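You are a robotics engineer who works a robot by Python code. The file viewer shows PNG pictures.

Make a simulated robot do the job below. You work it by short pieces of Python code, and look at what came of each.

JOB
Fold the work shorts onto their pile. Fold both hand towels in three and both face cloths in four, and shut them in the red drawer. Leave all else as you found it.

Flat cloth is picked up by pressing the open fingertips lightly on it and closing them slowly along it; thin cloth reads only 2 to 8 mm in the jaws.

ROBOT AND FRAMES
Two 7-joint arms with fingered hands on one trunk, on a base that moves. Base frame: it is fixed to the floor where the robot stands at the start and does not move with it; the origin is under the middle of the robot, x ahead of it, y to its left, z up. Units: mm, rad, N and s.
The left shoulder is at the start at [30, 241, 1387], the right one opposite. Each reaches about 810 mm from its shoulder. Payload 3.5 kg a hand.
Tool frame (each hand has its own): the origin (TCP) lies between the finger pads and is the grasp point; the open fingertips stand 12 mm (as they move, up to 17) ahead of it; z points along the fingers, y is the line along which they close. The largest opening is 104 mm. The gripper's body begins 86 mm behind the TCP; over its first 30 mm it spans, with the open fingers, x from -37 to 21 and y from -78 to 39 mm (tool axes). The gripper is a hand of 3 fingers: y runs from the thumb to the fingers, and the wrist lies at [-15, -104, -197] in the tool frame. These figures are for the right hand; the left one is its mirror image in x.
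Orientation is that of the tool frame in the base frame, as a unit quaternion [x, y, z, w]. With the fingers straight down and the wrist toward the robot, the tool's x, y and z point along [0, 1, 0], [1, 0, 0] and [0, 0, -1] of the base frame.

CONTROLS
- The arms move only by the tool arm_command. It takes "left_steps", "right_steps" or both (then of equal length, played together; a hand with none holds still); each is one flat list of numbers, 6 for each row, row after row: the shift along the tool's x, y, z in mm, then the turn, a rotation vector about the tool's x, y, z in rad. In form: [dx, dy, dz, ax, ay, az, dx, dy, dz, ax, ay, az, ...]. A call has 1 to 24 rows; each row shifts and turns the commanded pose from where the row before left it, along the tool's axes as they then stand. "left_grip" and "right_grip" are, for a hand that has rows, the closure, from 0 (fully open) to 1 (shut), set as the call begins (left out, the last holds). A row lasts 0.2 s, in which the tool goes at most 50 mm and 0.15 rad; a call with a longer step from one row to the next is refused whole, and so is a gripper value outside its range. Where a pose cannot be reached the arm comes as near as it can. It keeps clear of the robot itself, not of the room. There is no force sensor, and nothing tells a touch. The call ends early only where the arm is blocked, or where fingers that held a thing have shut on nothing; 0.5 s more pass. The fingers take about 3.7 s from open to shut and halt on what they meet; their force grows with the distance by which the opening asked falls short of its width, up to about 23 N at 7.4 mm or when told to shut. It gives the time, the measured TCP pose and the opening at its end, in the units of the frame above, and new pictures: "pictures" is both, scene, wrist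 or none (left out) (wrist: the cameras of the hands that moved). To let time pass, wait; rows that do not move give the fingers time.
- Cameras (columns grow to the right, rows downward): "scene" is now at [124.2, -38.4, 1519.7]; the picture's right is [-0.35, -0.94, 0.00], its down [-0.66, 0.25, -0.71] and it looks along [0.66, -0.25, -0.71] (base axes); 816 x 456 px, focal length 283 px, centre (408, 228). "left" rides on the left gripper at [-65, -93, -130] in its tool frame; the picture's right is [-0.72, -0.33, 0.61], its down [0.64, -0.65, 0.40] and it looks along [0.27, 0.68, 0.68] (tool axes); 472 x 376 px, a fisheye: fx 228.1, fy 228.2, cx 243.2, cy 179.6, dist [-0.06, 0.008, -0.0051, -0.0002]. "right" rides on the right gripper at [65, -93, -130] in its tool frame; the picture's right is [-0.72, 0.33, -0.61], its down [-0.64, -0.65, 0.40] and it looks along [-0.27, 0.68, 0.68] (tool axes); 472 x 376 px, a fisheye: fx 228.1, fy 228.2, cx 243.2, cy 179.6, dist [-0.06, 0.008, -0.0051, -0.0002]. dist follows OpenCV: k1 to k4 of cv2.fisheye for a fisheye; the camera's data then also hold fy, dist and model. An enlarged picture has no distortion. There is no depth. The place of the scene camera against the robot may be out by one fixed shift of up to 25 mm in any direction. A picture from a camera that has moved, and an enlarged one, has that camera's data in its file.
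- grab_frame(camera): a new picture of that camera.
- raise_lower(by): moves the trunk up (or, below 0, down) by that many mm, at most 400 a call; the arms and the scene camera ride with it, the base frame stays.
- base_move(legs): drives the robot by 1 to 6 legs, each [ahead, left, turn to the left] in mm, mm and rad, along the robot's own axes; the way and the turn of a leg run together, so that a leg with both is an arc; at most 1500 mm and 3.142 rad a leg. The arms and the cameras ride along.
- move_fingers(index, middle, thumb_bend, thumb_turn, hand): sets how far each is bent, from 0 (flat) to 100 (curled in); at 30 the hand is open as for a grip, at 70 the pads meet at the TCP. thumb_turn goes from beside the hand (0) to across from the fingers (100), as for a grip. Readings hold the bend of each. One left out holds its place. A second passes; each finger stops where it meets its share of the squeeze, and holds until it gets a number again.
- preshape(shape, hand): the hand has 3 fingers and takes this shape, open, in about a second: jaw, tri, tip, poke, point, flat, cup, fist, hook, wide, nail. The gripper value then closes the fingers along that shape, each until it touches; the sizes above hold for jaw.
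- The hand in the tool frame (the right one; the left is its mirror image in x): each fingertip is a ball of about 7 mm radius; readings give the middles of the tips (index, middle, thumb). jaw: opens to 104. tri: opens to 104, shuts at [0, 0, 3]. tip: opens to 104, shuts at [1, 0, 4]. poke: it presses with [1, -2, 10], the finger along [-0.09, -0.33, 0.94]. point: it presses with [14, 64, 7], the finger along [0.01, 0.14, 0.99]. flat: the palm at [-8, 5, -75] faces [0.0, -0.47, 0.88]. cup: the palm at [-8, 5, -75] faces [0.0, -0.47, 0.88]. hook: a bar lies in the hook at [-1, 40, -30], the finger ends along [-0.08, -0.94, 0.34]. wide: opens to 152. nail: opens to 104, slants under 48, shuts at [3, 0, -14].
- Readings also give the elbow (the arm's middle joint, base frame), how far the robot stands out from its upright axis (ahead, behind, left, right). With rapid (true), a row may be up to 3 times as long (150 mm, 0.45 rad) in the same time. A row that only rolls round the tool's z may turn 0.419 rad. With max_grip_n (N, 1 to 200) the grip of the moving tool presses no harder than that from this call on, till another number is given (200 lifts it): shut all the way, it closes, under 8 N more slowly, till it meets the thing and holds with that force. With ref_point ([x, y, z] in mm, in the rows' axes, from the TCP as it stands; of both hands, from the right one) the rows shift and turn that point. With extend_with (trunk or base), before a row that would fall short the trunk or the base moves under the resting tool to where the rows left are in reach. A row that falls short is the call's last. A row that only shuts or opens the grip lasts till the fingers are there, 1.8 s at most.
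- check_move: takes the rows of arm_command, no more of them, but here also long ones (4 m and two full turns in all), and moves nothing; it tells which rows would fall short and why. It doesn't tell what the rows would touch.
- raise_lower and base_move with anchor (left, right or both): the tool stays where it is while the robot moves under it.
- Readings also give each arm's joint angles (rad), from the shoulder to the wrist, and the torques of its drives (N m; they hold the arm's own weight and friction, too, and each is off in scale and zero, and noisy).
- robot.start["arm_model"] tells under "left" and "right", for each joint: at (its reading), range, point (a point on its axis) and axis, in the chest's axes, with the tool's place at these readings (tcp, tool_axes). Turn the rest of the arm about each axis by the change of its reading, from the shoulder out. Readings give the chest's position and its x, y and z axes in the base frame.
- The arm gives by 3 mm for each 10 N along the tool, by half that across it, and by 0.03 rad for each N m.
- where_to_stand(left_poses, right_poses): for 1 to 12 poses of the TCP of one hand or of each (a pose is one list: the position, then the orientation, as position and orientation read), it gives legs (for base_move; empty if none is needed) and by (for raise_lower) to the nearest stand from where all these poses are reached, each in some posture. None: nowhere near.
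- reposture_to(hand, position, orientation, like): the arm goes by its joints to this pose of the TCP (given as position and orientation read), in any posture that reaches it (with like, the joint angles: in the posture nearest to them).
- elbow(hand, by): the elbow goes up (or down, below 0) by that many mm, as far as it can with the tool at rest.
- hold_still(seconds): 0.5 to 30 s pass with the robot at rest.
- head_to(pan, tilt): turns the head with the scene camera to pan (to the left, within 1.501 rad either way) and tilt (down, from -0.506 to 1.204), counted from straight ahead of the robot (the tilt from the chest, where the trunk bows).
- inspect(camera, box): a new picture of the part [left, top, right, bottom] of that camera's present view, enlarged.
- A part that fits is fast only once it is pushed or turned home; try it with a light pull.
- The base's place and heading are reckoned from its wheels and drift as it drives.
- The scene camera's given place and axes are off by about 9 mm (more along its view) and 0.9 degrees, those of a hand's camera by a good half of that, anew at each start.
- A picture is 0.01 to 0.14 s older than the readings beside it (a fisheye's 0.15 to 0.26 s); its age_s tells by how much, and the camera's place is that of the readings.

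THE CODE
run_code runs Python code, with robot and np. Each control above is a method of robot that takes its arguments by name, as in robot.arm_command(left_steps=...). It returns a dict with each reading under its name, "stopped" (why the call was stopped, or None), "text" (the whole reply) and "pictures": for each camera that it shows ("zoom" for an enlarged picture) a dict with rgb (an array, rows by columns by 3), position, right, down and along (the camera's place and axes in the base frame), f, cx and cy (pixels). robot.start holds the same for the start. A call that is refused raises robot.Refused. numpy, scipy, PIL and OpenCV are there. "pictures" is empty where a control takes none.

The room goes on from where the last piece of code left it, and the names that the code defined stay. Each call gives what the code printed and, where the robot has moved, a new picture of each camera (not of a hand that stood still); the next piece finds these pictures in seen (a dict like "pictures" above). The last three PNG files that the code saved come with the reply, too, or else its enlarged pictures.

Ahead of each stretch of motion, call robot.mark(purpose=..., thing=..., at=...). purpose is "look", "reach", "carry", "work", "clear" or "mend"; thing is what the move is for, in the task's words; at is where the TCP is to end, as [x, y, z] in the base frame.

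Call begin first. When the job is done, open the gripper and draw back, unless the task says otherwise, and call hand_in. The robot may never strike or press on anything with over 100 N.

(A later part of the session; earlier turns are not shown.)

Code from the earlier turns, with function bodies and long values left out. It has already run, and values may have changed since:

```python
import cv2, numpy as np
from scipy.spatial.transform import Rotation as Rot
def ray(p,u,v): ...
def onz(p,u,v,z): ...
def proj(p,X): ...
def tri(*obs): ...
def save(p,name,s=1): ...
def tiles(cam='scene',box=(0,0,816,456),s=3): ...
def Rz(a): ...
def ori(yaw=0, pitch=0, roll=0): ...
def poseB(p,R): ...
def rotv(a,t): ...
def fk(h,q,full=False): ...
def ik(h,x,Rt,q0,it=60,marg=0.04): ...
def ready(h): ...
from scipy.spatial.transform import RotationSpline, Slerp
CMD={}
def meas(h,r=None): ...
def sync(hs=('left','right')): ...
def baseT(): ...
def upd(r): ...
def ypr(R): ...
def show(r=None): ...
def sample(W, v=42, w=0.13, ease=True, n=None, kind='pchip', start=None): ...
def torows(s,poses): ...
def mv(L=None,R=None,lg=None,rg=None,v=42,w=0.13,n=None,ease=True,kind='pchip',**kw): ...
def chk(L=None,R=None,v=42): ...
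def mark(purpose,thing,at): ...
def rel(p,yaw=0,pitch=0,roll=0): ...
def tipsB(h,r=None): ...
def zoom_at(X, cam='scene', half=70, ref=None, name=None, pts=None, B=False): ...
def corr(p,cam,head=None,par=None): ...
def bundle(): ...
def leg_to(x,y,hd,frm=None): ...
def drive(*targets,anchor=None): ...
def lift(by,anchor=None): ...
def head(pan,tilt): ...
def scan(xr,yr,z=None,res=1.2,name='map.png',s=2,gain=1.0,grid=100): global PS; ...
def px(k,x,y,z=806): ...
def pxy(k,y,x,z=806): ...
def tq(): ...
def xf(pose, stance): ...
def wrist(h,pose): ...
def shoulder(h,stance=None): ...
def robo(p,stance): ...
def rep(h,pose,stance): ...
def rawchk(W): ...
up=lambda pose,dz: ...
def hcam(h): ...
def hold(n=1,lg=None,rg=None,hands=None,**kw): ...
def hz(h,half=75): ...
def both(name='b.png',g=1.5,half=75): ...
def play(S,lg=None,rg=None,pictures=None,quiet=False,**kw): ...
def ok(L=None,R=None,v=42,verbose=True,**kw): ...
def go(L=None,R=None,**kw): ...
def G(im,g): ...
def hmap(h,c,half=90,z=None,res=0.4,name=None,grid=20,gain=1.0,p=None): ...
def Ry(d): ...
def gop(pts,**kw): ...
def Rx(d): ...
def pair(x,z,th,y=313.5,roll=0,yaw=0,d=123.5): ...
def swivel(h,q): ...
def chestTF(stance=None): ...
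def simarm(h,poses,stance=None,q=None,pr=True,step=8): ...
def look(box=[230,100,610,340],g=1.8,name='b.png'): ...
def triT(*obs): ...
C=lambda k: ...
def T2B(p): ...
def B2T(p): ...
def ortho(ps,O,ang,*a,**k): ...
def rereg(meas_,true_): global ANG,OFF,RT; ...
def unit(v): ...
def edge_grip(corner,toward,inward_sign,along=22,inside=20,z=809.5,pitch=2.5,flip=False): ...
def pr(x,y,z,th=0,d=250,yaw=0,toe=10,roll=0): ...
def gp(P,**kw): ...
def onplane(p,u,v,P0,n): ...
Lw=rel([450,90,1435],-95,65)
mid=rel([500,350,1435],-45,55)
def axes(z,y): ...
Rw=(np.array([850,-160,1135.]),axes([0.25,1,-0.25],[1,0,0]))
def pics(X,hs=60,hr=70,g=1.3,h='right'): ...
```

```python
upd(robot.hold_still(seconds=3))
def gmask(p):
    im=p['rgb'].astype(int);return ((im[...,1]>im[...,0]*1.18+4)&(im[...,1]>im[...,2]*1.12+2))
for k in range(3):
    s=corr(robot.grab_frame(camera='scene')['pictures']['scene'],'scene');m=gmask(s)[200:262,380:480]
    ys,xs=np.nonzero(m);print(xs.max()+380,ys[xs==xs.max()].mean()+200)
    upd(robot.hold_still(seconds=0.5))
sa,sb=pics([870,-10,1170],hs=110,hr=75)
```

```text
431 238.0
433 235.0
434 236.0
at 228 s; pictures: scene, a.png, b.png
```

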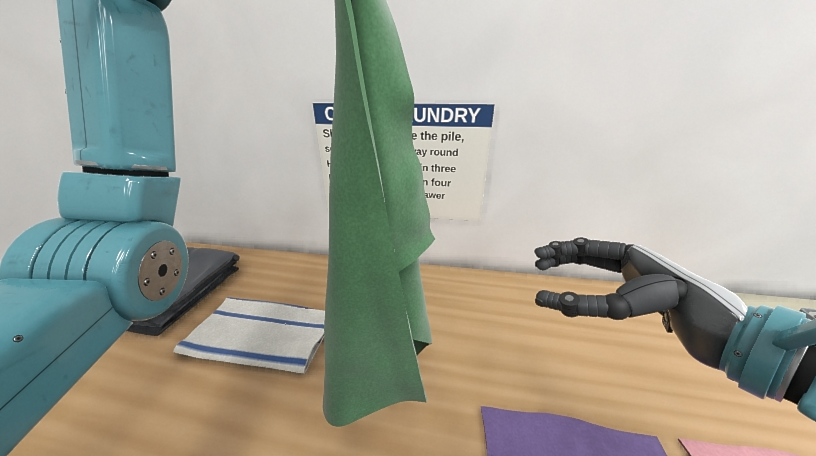

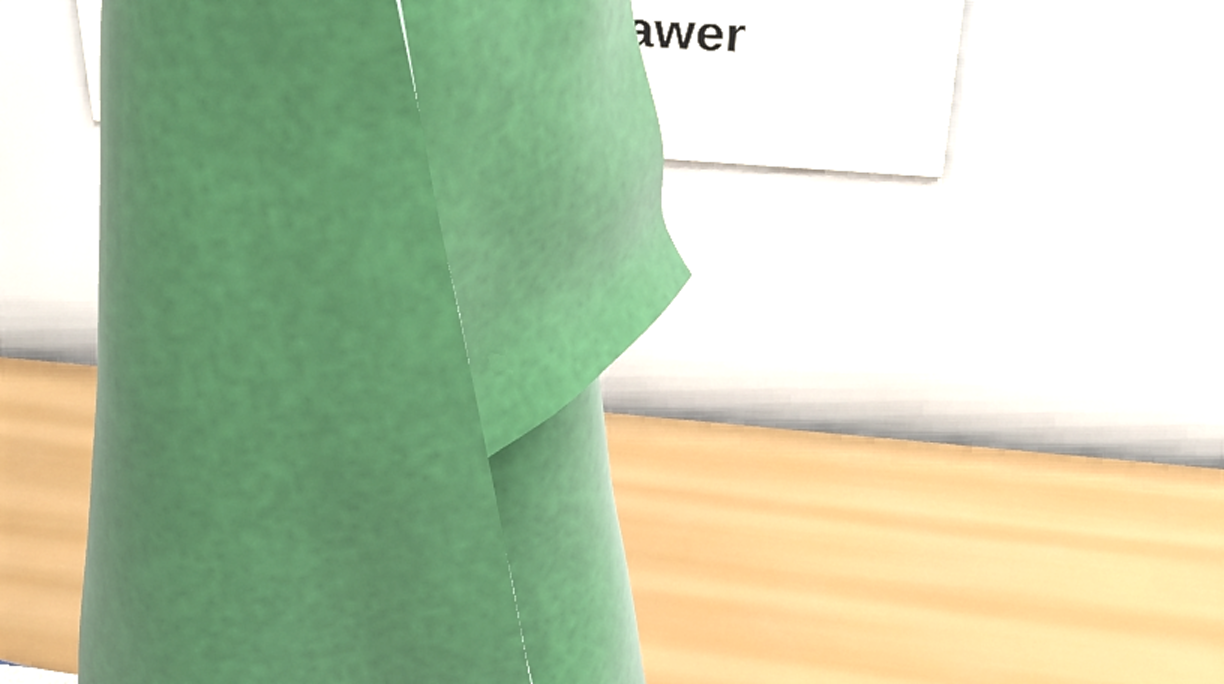

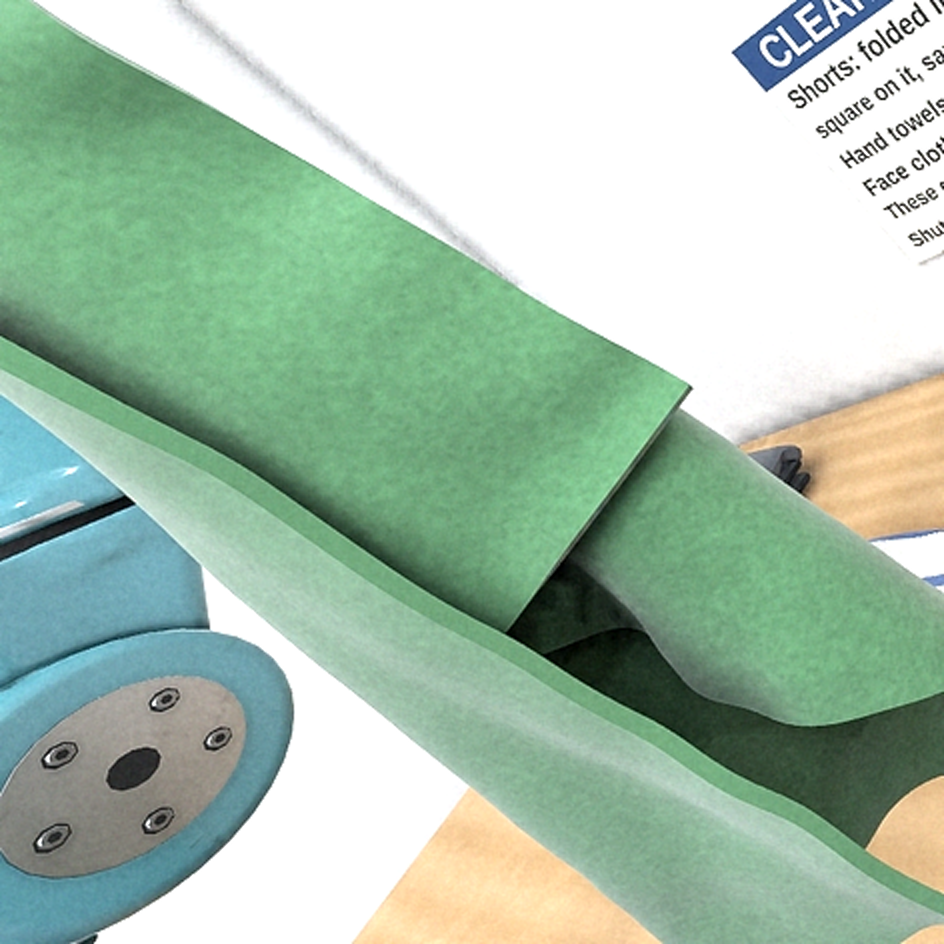

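```python
def tri_curve(pa,uv,pb,poly):
    # point uv of picture pa against a polyline of picture pb
    poly=np.array(poly,float);best=None
    for i in range(len(poly)-1):
        for t in np.linspace(0,1,40):
            q=poly[i]*(1-t)+poly[i+1]*t;X,e=triT((pa,*uv),(pb,*q))
            if best is None or e[0]<best[1]:best=(X,e[0])
    return best
print('C1',triT((sa,691/1.5,274/1.5),(sb,690/2,387/2)))
low=np.array([(690,387),(600,500),(507,632)])/2
for uv in [(650,325),(600,375),(545,420),(490,457)]:print('long',tri_curve(sa,np.array(uv)/1.5,sb,low))
hi=np.array([(690,387),(600,335),(500,272),(300,160),(130,70),(30,0)])/2
for uv in [(663,215),(660,140),(632,0)]:print('short',tri_curve(sa,np.array(uv)/1.5,sb,hi))
near=np.array([(0,345),(220,470),(507,645),(700,765),(940,915)])/2
for uv in [(400,0),(450,270),(490,457),(530,670)]:print('other flank',tri_curve(sa,np.array(uv)/1.5,sb,near))
```

```text
C1 (array([ 860.5,  -37.5, 1165.1]), [2.3, 2.3])
long (array([ 851.1,  -30.3, 1160.6]), 0.0)
long (array([ 835.9,  -21.9, 1157.6]), 0.0)
long (array([ 824.2,  -12.8, 1154.1]), 0.0)
long (array([ 816. ,   -3.6, 1150.3]), 0.1)
short (array([ 858.7,  -31.6, 1181.8]), 0.1)
short (array([ 856.1,  -30.7, 1199.1]), 0.1)
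short (array([ 854.6,  -24.6, 1227.5]), 0.1)
other flank (array([ 798.2,    5.6, 1245.1]), 0.1)
other flank (array([ 797.1,   -1.1, 1200.1]), 0.1)
other flank (array([ 795.7,   -7.3, 1164.7]), 0.3)
other flank (array([ 793.2,  -14.4, 1121.3]), 0.3)
at 228 s; pictures: none, as the robot has not moved
```

```python
back=np.array([(560,340),(680,410),(800,490),(940,592)])/2
for uv in [(602,380),(612,490),(643,680)]:print('fold behind',tri_curve(sa,np.array(uv)/1.5,sb,back))
Rg=axes([-0.25,1,-0.05],[1,0.25,0])
gR=(np.array([847,-27,1180.]),Rg)
simarm('right',[(gR[0]-Rg[:,2]*50,Rg),gR]);print(ok(R=[(gR[0]-Rg[:,2]*50,Rg),gR]))
```

```text
fold behind (array([ 864.1,  -19.6, 1138.4]), 0.0)
fold behind (array([ 866.2,  -22.1, 1108.1]), 0.0)
fold behind (array([ 865.8,  -30.7, 1053.7]), 0.0)
r [ 859.  -75. 1182.] err 0 elbow [ 652. -522. 1224.] wrist [ 806. -293. 1177.] sw 103 [2.1, 0.93, -1.97, 2.08, 1.19, 0.17, 2.05]
r [ 847.  -27. 1180.] err 0 elbow [ 684. -498. 1131.] wrist [ 794. -244. 1174.] sw 82 [1.56, 0.83, -1.33, 2.11, 1.08, -0.22, 1.99]
True
at 228 s; pictures: scene
```

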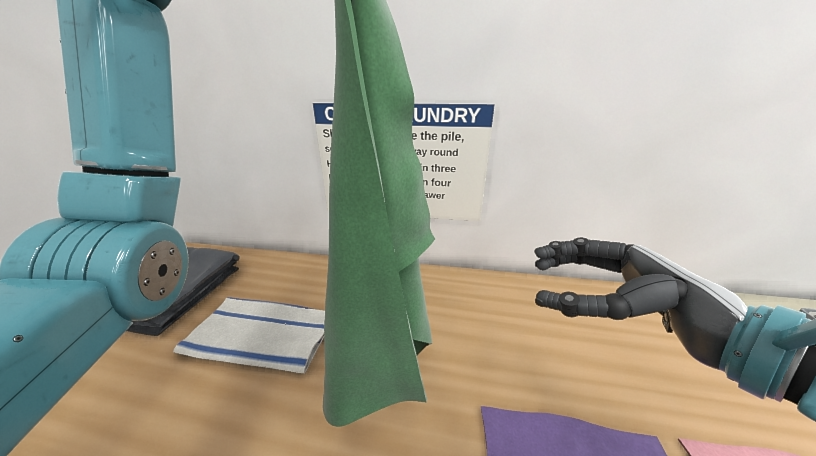

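```python
Rg=axes([0,1,-0.05],[1,0,0])
gR=(np.array([836,-33,1183.]),Rg)
go(R=[(gR[0]-Rg[:,2]*55,Rg),gR],rg=0.36,v=22)
save(G(hz('right',100),1.3),'c.png',1.7)
sa=corr(zoom_at([850,-20,1175],half=90),'scene');save(G(sa['rgb'],1.3),'a.png',1.4)
```

```text
t=230.1 base 385 -58 -0.6 chest [ 442.6  -53.8 1166.4] bow 0.161
  left [ 833.3   34.9 1435.4] ypr [-95.5  64.9   0.3] dev [-0.1 -0.   0.1] open 0.0 elbow [ 757.9  258.9 1168. ] q [1.65, 0.26, -0.1, 1.36, 1.99, -1.36, -0.32]
  right [ 835.9  -33.  1183. ] ypr [-0.2  0.  87. ] dev [-0.1  0.   0. ] open 65.0 elbow [ 680.1 -492.4 1093. ] q [1.37, 0.79, -1.11, 2.35, 0.46, -0.66, 2.52]
at 230 s; pictures: scene, right, c.png, a.png
```

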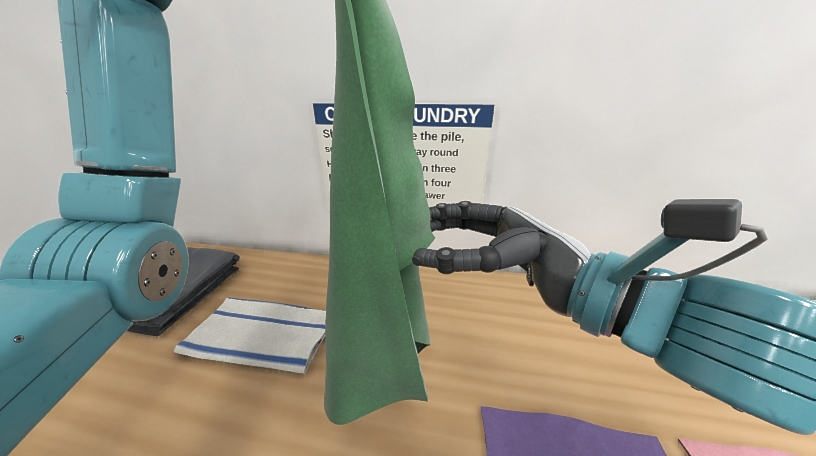

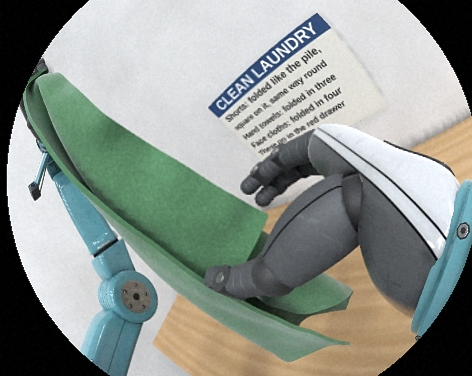

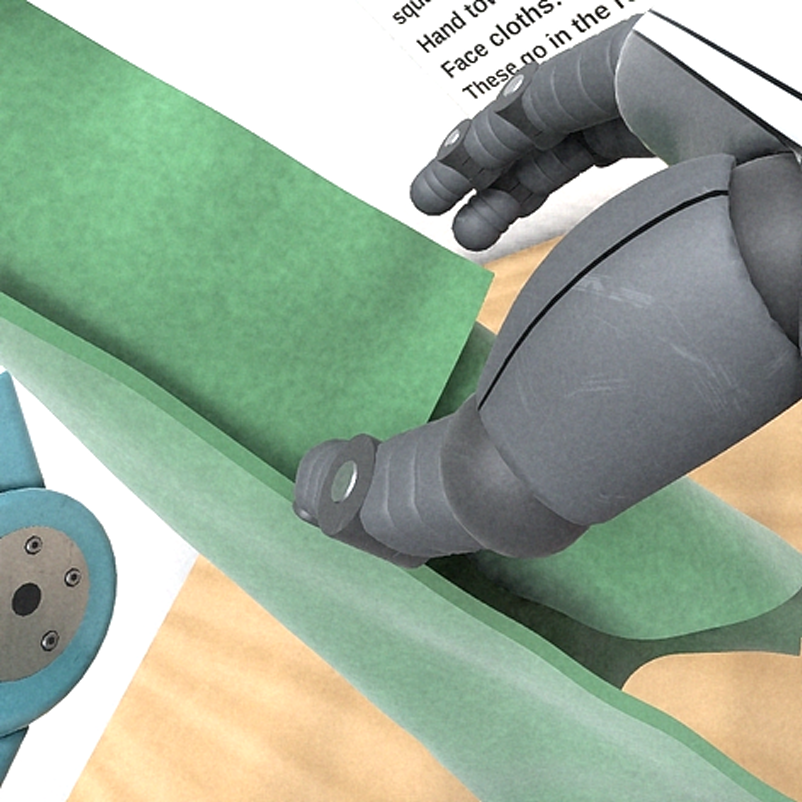

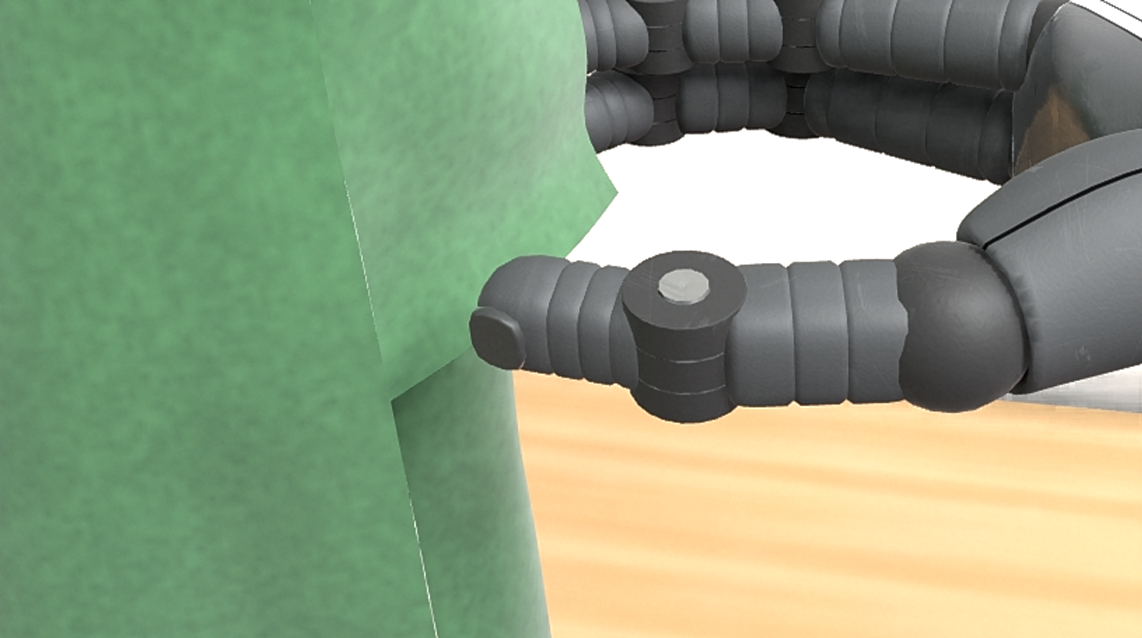

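```python
gR=(np.array([838,-27,1182.]),Rg)
mv(R=[gR],n=1,quiet=True)
hold(11,rg=1)
save(G(hz('right',100),1.3),'c.png',1.7)
sa=corr(zoom_at([850,-20,1175],half=90),'scene');save(G(sa['rgb'],1.3),'a.png',1.4)
```

```text
t=236.3 base 385 -58 -0.6 chest [ 442.7  -53.7 1166.4] bow 0.161
  left [ 833.5   34.9 1435.3] ypr [-95.5  64.9   0.3] dev [0.1 0.  0. ] open 0.0 elbow [ 757.9  258.9 1168. ] q [1.65, 0.26, -0.1, 1.36, 1.99, -1.36, -0.32]
  right [ 838.1  -27.1 1182. ] ypr [-0.2  0.  87. ] dev [ 0.1 -0.1  0. ] open 0.0 elbow [ 684.3 -486.5 1091. ] q [1.37, 0.77, -1.11, 2.34, 0.45, -0.67, 2.52]
at 237 s; pictures: scene, right, c.png, a.png
```

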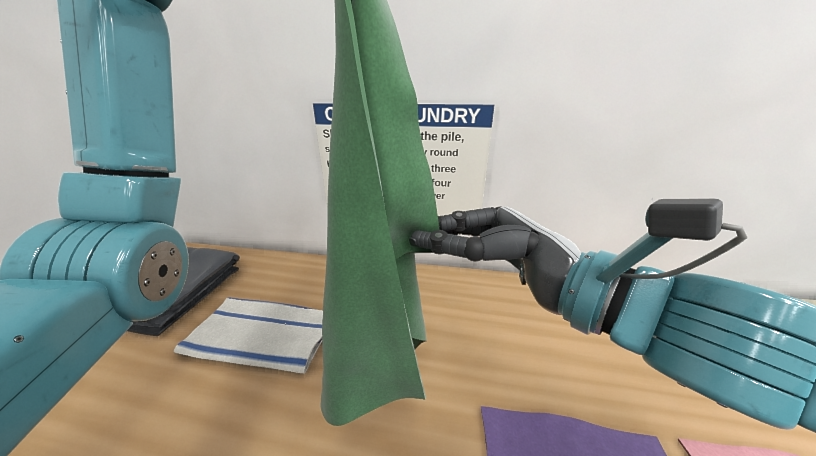

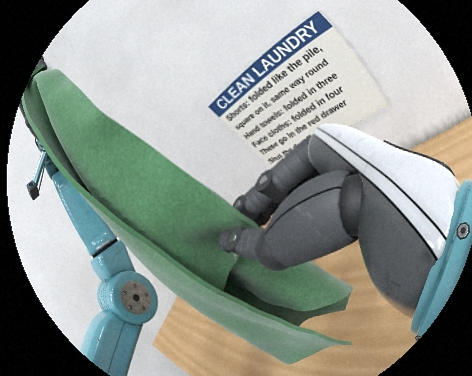

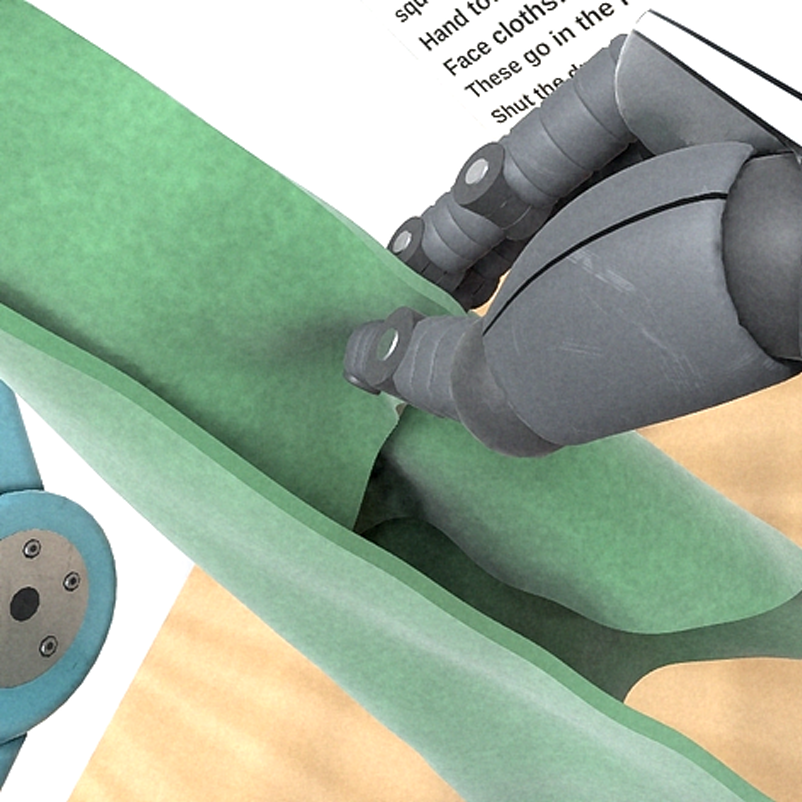

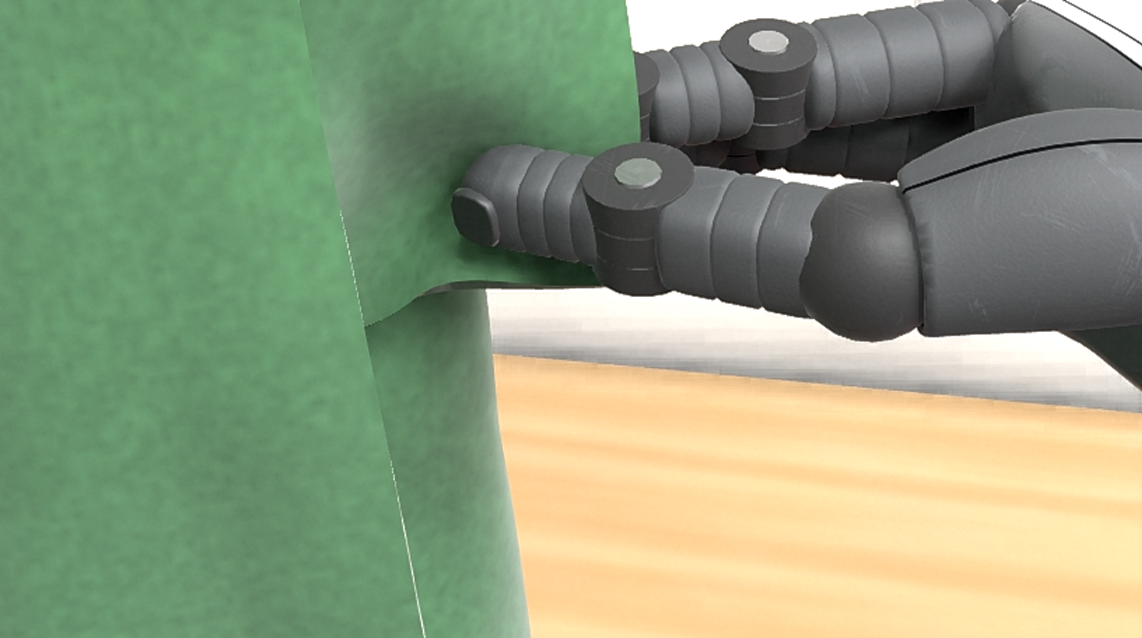

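```python
def pg(x,y,z,th,d=256,yl=-80,pl=15,yaw=0):
    Q=Rz(np.radians(yaw));c=np.array([x,y,z],float)
    return (c+Q@[0,d/2,0],Q@Ry(th)@ori(yl,pl)),(c-Q@[0,d/2,0],Q@Ry(th)@ori(10))
end=pg(830,-50,1340,28)
midL=(np.array([832,55,1395.]),Slerp([0,1],Rot.from_matrix(np.array([CMD['left'][1],end[0][1]])))(0.5).as_matrix())
midR=(np.array([834,-135,1235.]),Slerp([0,1],Rot.from_matrix(np.array([CMD['right'][1],end[1][1]])))(0.5).as_matrix())
print(np.linalg.norm(midL[0]-midR[0]))
simarm('left',[midL,end[0]]);simarm('right',[midR,end[1]])
mark('work','hand towel',end[1][0])
go([midL,end[0]],[midR,end[1]],v=26)
drive((335,42,0))
zz=look([250,0,570,440],1.3)
```

```text
248.4028985338134
l [ 832.   55. 1395.] err 0 elbow [ 741.  300. 1204.] wrist [ 810.  264. 1472.] sw 14 [1.78, 0.41, -0.24, 1.46, 1.85, -1.56, -0.35]
l [ 830.   78. 1340.] err 0 elbow [ 725.  329. 1218.] wrist [ 743.  231. 1479.] sw 27 [1.84, 0.53, -0.4, 1.71, 1.68, -1.71, -0.34]
r [ 834. -135. 1235.] err 0 elbow [ 631. -534. 1238.] wrist [ 695. -280. 1335.] sw 84 [2.1, 1.0, -1.27, 2.3, 1.29, -1.04, 1.7]
r [ 830. -178. 1340.] err 0 elbow [ 628. -465. 1351.] wrist [ 649. -211. 1467.] sw 108 [2.55, 0.69, -1.32, 1.98, 1.4, -1.6, 1.11]
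t=239.8 base 385 -58 -0.6 chest [ 442.7  -53.9 1166.4] bow 0.161
  left [ 830.5   76.6 1340. ] ypr [-88.3  18.   29. ] dev [ 0.5 -1.4  0. ] open 0.0 elbow [ 725.5  328.  1217. ] q [1.84, 0.53, -0.4, 1.71, 1.67, -1.71, -0.34]
  right [ 830.  -177.5 1340. ] ypr [11.1 27.3 -5.1] dev [-0.   0.5 -0. ] open 0.0 elbow [ 626.5 -463.4 1352. ] q [2.56, 0.68, -1.33, 1.98, 1.41, -1.6, 1.12]
t=241.6 base 338 44 0.1 chest [ 393.    44.8 1166.4] bow 0.161
  left [ 779.5  177.8 1340. ] ypr [-88.1  17.8  29.1] dev [0. 0. 0.] open 0.0 elbow [ 674.   428.3 1218. ] q [1.84, 0.53, -0.4, 1.71, 1.67, -1.71, -0.34]
  right [ 780.9  -76.3 1340.3] ypr [11.5 27.4 -5.4] dev [0. 0. 0.] open 0.0 elbow [ 579.4 -363.6 1353. ] q [2.56, 0.68, -1.33, 1.98, 1.4, -1.6, 1.12]
at 242 s; pictures: scene, right, left, b.png
```

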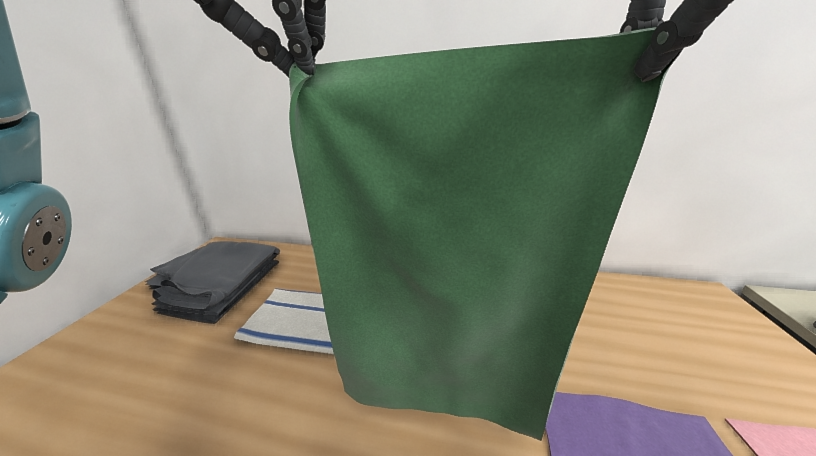

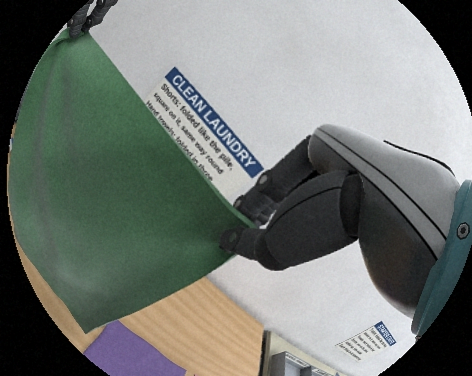

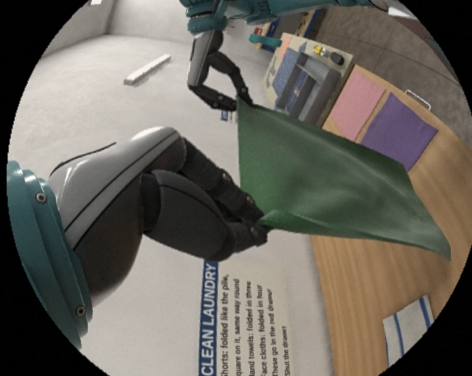

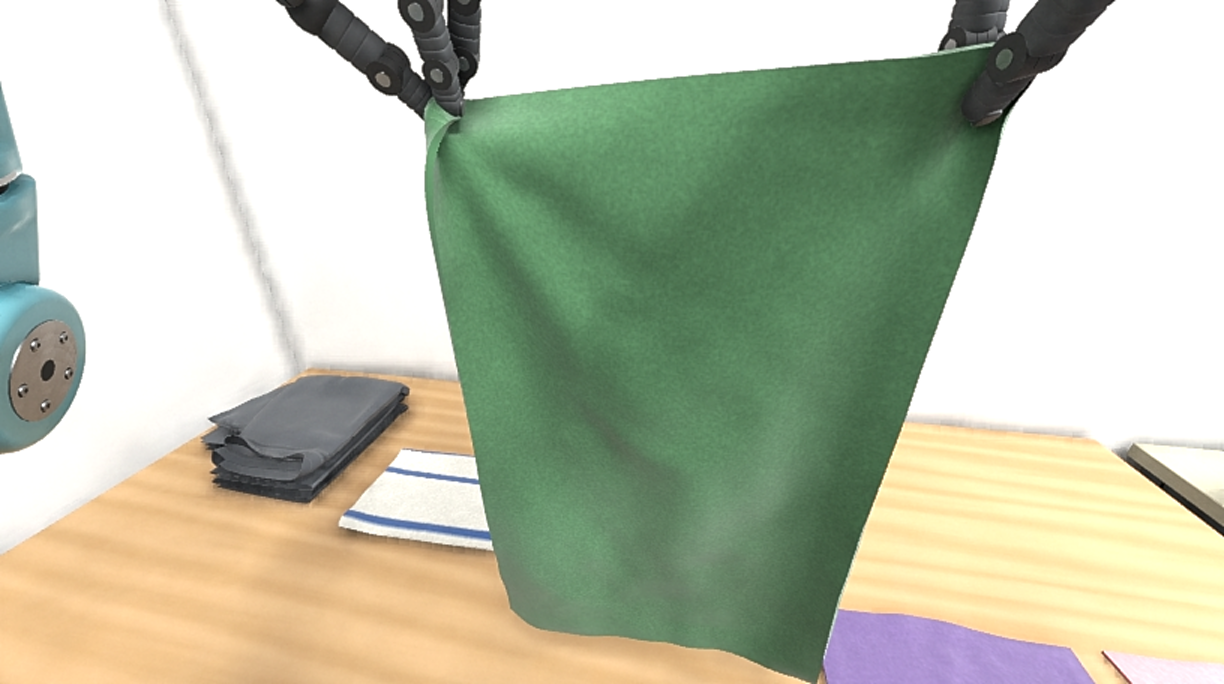

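```python
head(0,0.85)
s=corr(robot.grab_frame(camera='scene')['pictures']['scene'],'scene');l=hcam('left');r=hcam('right')
save(s['rgb'],'a.png',1.5);save(np.hstack([l['rgb'],r['rgb']]),'b.png',1.6)
```

```text
at 245 s; pictures: scene, a.png, b.png
```

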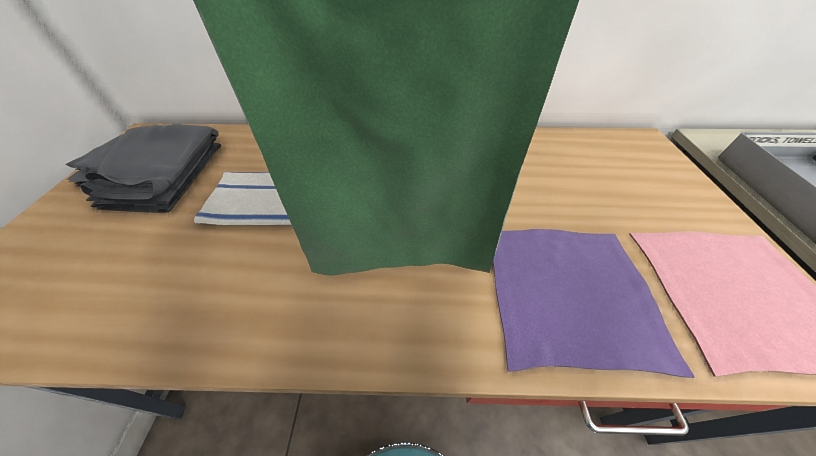

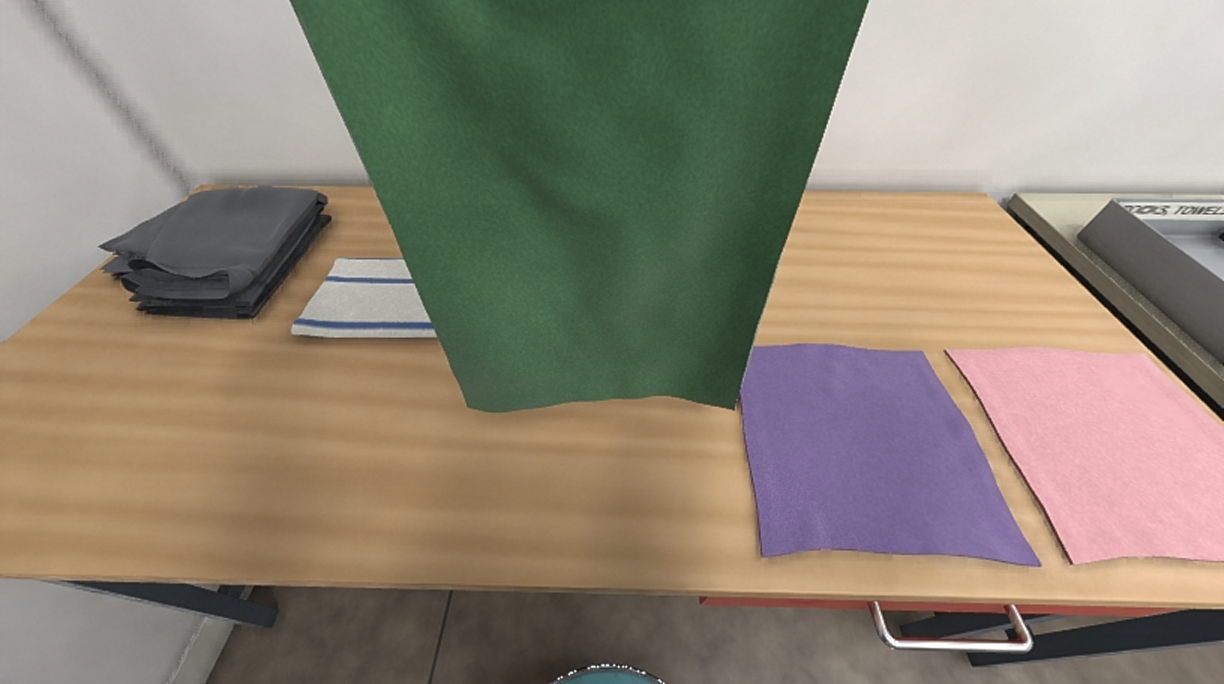

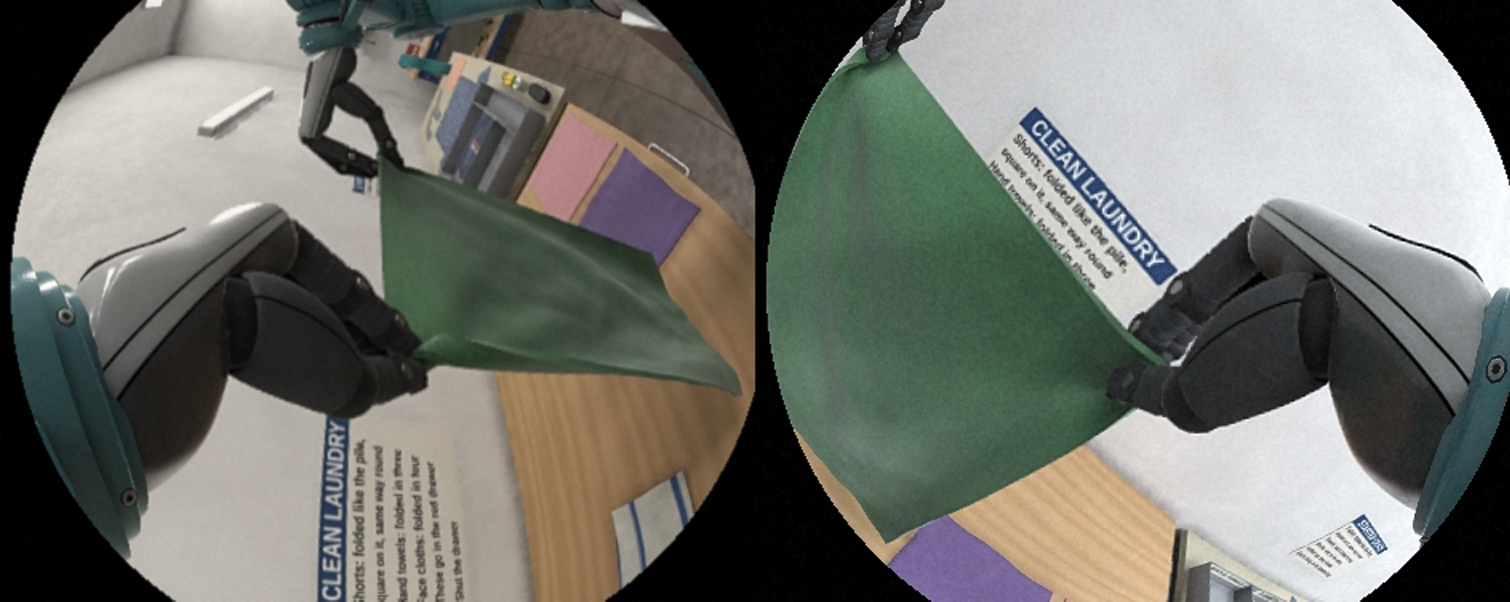

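```python
M=[B2T(onz(s,u/1.5,v/1.5,804))[:2] for u,v in [(762,555),(1040,565),(923,351),(945,350),(987,193)]];print(np.array(M))
rereg(M,[(631,-121),(626,-400),(913,-412),(913,-444),(1345,-748)])
print('BL',triT((s,467/1.5,407/1.5),(l,740/1.6,393/1.6)))
print('BR',triT((s,735/1.5,409/1.5),(l,650/1.6,252/1.6),(r,(889-755)/1.6,541/1.6)))
print('white',[B2T(onz(l,u/1.6,v/1.6,810)) for u,v in [(684,472),(612,511)]],B2T(onz(s,292/1.5,333/1.5,808)))
show()
```

```text
[[ 624.7 -120.8]
 [ 614.9 -403.4]
 [ 898.6 -419.4]
 [ 900.4 -452.5]
 [1333.2 -763.9]]
ANG -0.375 OFF [-9.3 15.1  0. ] res [[ 0.1  3.3]
 [-0.3 -0.5]
 [-3.4  0. ]
 [-1.  -1.1]
 [ 4.6 -1.7]] base [342.  42.] 1.0
BL (array([754.7, 197.8, 885.6]), [0.1, 0.1])
BR (array([759.9, -96.3, 886.8]), [4.3, 6.6, 9.4])
white [array([915.6, 228.6, 810. ]), array([1084.4,  219.7,  810. ])] [927.6 522.2 808. ]
t=245.4 base 342 42 1.0 chest [ 396.8   44.1 1166.4] bow 0.161
  left [ 781.1  182.7 1339.6] ypr [-87.1  17.8  29.1] dev [-0.1 -0.5 -0.4] open 0.0 elbow [ 671.8  432.  1218. ] q [1.84, 0.52, -0.4, 1.71, 1.67, -1.71, -0.34]
  right [ 786.3  -70.  1340.6] ypr [12.4 27.4 -5.7] dev [-0.3  0.7  0.3] open 0.0 elbow [ 590.2 -359.9 1354. ] q [2.56, 0.68, -1.33, 1.97, 1.4, -1.61, 1.12]
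at 245 s; pictures: none, as the robot has not moved
```

```python
YC=52
mark('carry','hand towel',[1060,-76,968])
gp([pg(728,YC,1305,24),pg(738,YC,1266,24),pg(790,YC,1228,27),pg(900,YC,1122,36),pg(1062,YC,968,48)],v=30)
scan((600,1200),(-200,300),res=0.6,grid=50,gain=1.3);
```

```text
t=249.9 base 342 42 1.0 chest [ 396.7   44.2 1166.6] bow 0.161
  left [1060.8  178.7  967.6] ypr [-95.3  17.4  50. ] dev [-1.2 -1.3 -0.4] open 0.0 elbow [ 660.6  367.4 1011. ] q [1.1, 0.3, -0.42, 1.04, 1.48, -0.98, -1.82]
  right [1061.7  -75.6  969.2] ypr [ 15.   47.1 -11.5] dev [-0.3  0.4  1.2] open 0.0 elbow [ 693.8 -320.2 1124. ] q [1.62, 0.53, -1.86, 1.54, -0.23, -0.96, 1.79]
at 250 s; pictures: scene, right, left, map.png
```

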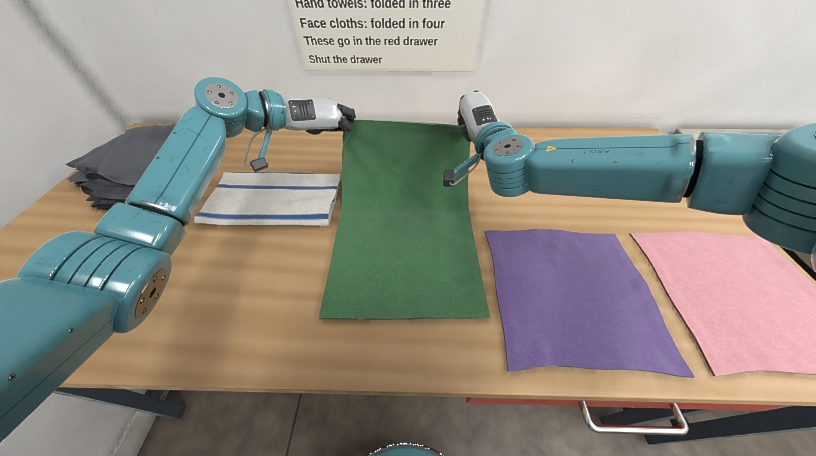

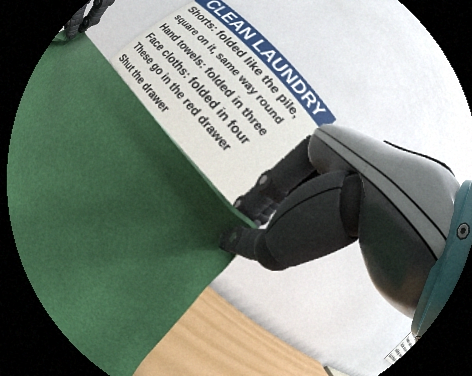

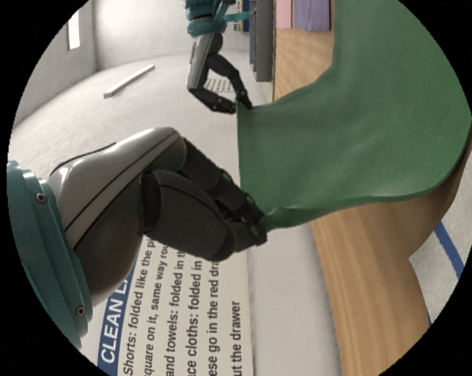

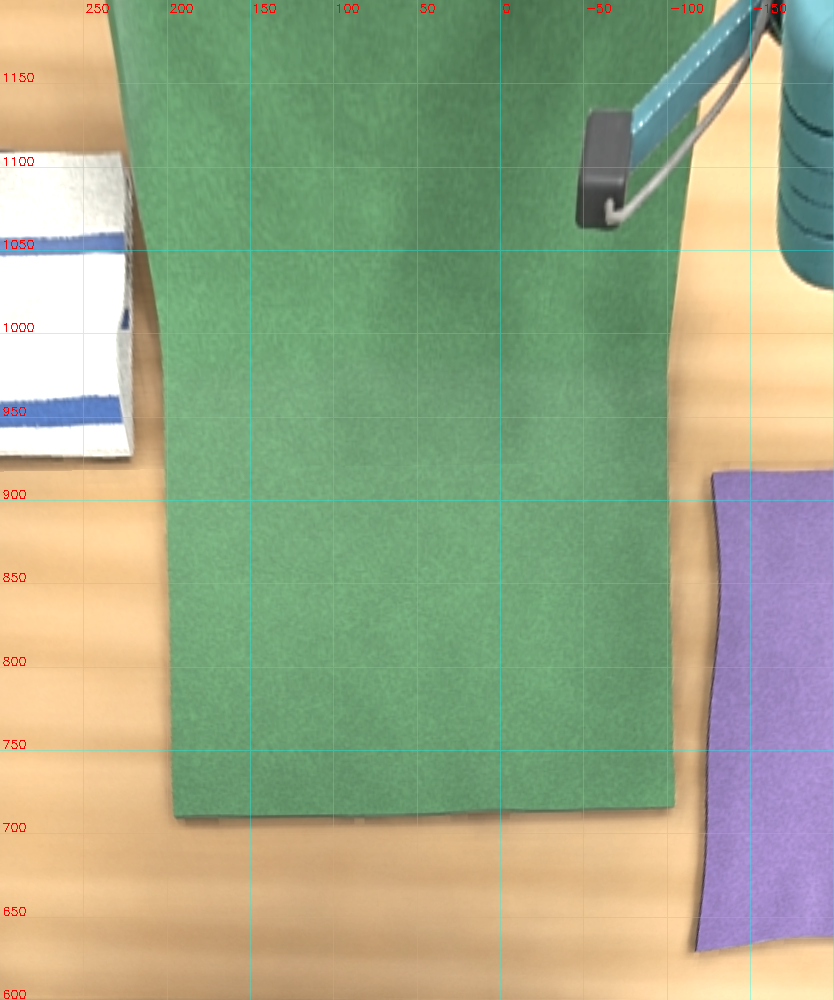

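```python
mark('work','hand towel',[912,-76,832])
def pg2(x,y,z,th,dxl=0,**k):
    a,b=pg(x,y,z,th,**k);return (a[0]+[dxl,0,0],a[1]),b
gp([pg2(1048,YC,945,46,-2),pg2(985,YC,885,41,-6),pg2(914,YC,832,36,-10)],v=18,quiet=True)
save(np.hstack([hcam('left')['rgb'],hcam('right')['rgb']]),'a.png',1.5)
hold(4,lg=0.66,rg=0.66,quiet=True)
mark('reach','hand towel',[730,-80,860])
a,b=pg2(880,YC+4,845,34,-10,d=264)
go([a,([800,225,900],ori(-30,10))],[b,([800,-120,900],ori(14,12))],v=26)
scan((650,1150),(-200,300),res=0.6,grid=50,gain=1.3,z=808);
```

```text
t=257.2 base 342 42 1.0 chest [ 396.9   44.3 1166.4] bow 0.161
  left [799.9 224.3 899.6] ypr [-30.   10.1  -0.3] dev [-0.1 -0.7 -0.4] open 36.0 elbow [497.2 422.4 907. ] q [0.39, 0.49, -0.22, 2.3, 0.65, -1.48, 0.08]
  right [ 799.8 -120.   900.4] ypr [14.  11.9  0.1] dev [-0.2  0.   0.4] open 35.0 elbow [ 607.4 -433.7 1143. ] q [1.67, 1.01, -1.9, 2.41, 0.38, -1.15, 1.51]
at 257 s; pictures: scene, right, left, a.png, map.png
```

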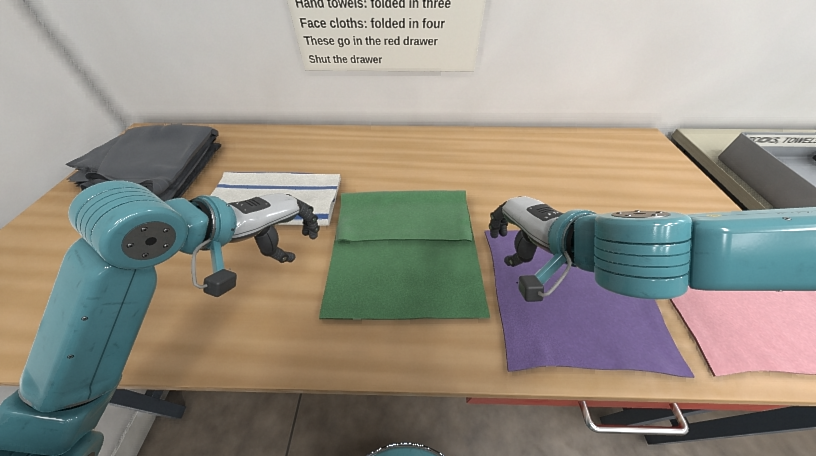

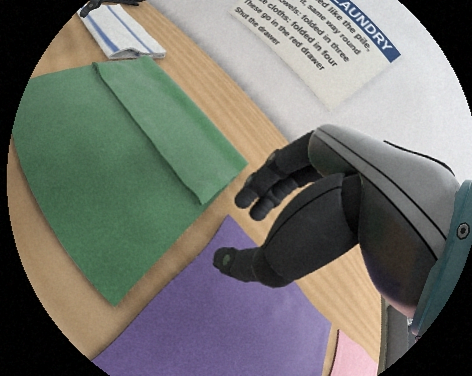

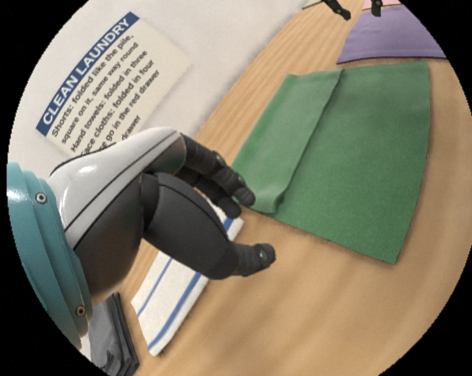

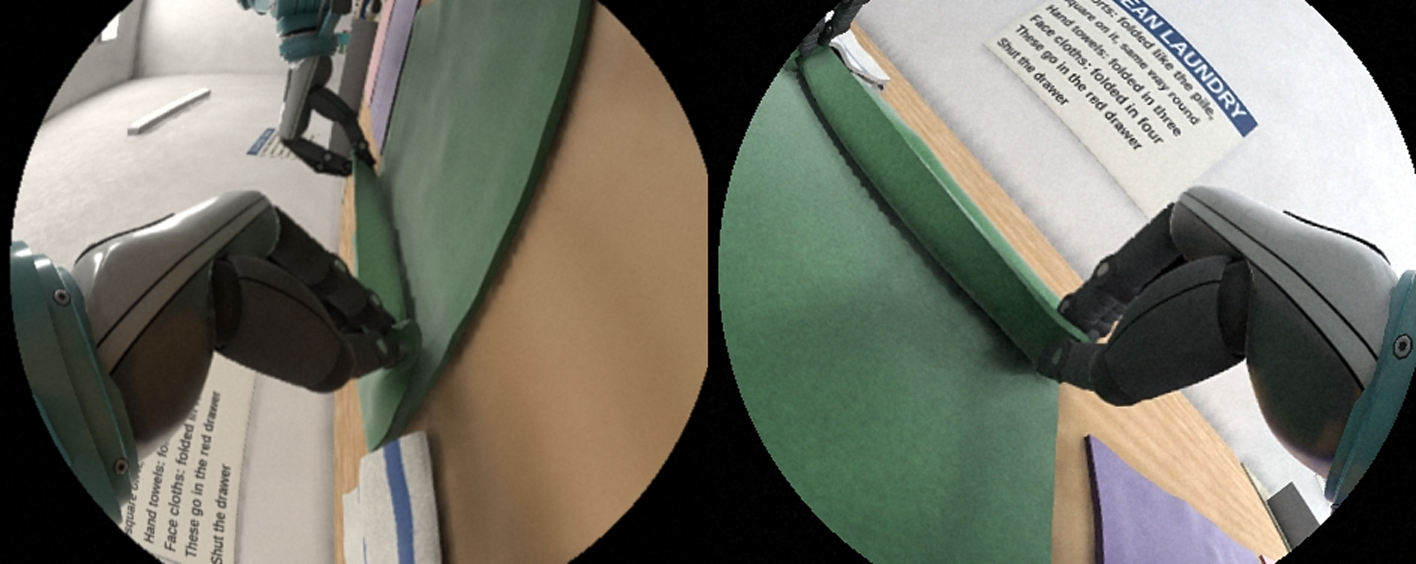

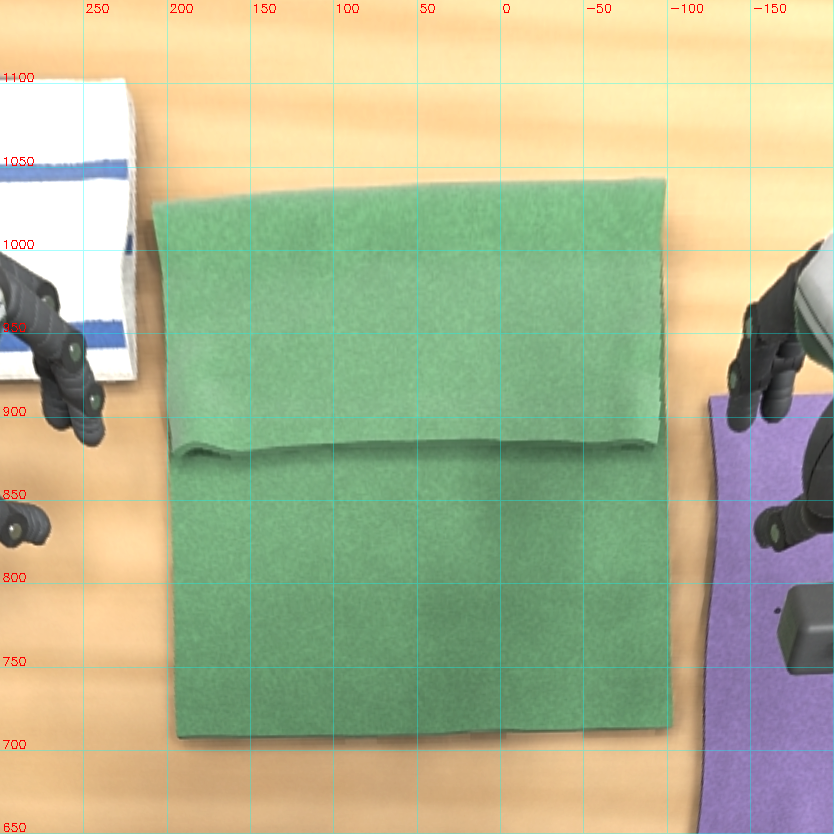

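```python
gL=([724,172,811],ori(-16,3.5));gR=([729,-80,810.5],ori(16,3.5))
print(ok([up(gL,42),gL],[up(gR,42),gR]))
go([up(gL,42)],[up(gR,42)],lg=0.66,rg=0.66)
save(np.hstack([hmap('left',gL[0],60,z=805,gain=1.3),hmap('right',gR[0],60,z=805,gain=1.3)]),'a.png',1.7)
```

```text
True
t=258.5 base 342 42 1.0 chest [ 397.1   44.1 1165.7] bow 0.162
  left [723.7 171.  853.1] ypr [-16.    3.8  -0.1] dev [-0.3 -1.   0.1] open 36.0 elbow [451.8 371.2 875. ] q [0.22, 0.33, -0.51, 2.48, 0.1, -1.66, 0.38]
  right [728.8 -80.1 853.2] ypr [16.   3.6 -0.2] dev [-0.2 -0.1  0.7] open 35.0 elbow [ 644.  -395.7 1115. ] q [1.57, 0.83, -1.96, 2.48, 0.36, -1.35, 1.63]
at 258 s; pictures: scene, right, left, a.png
```

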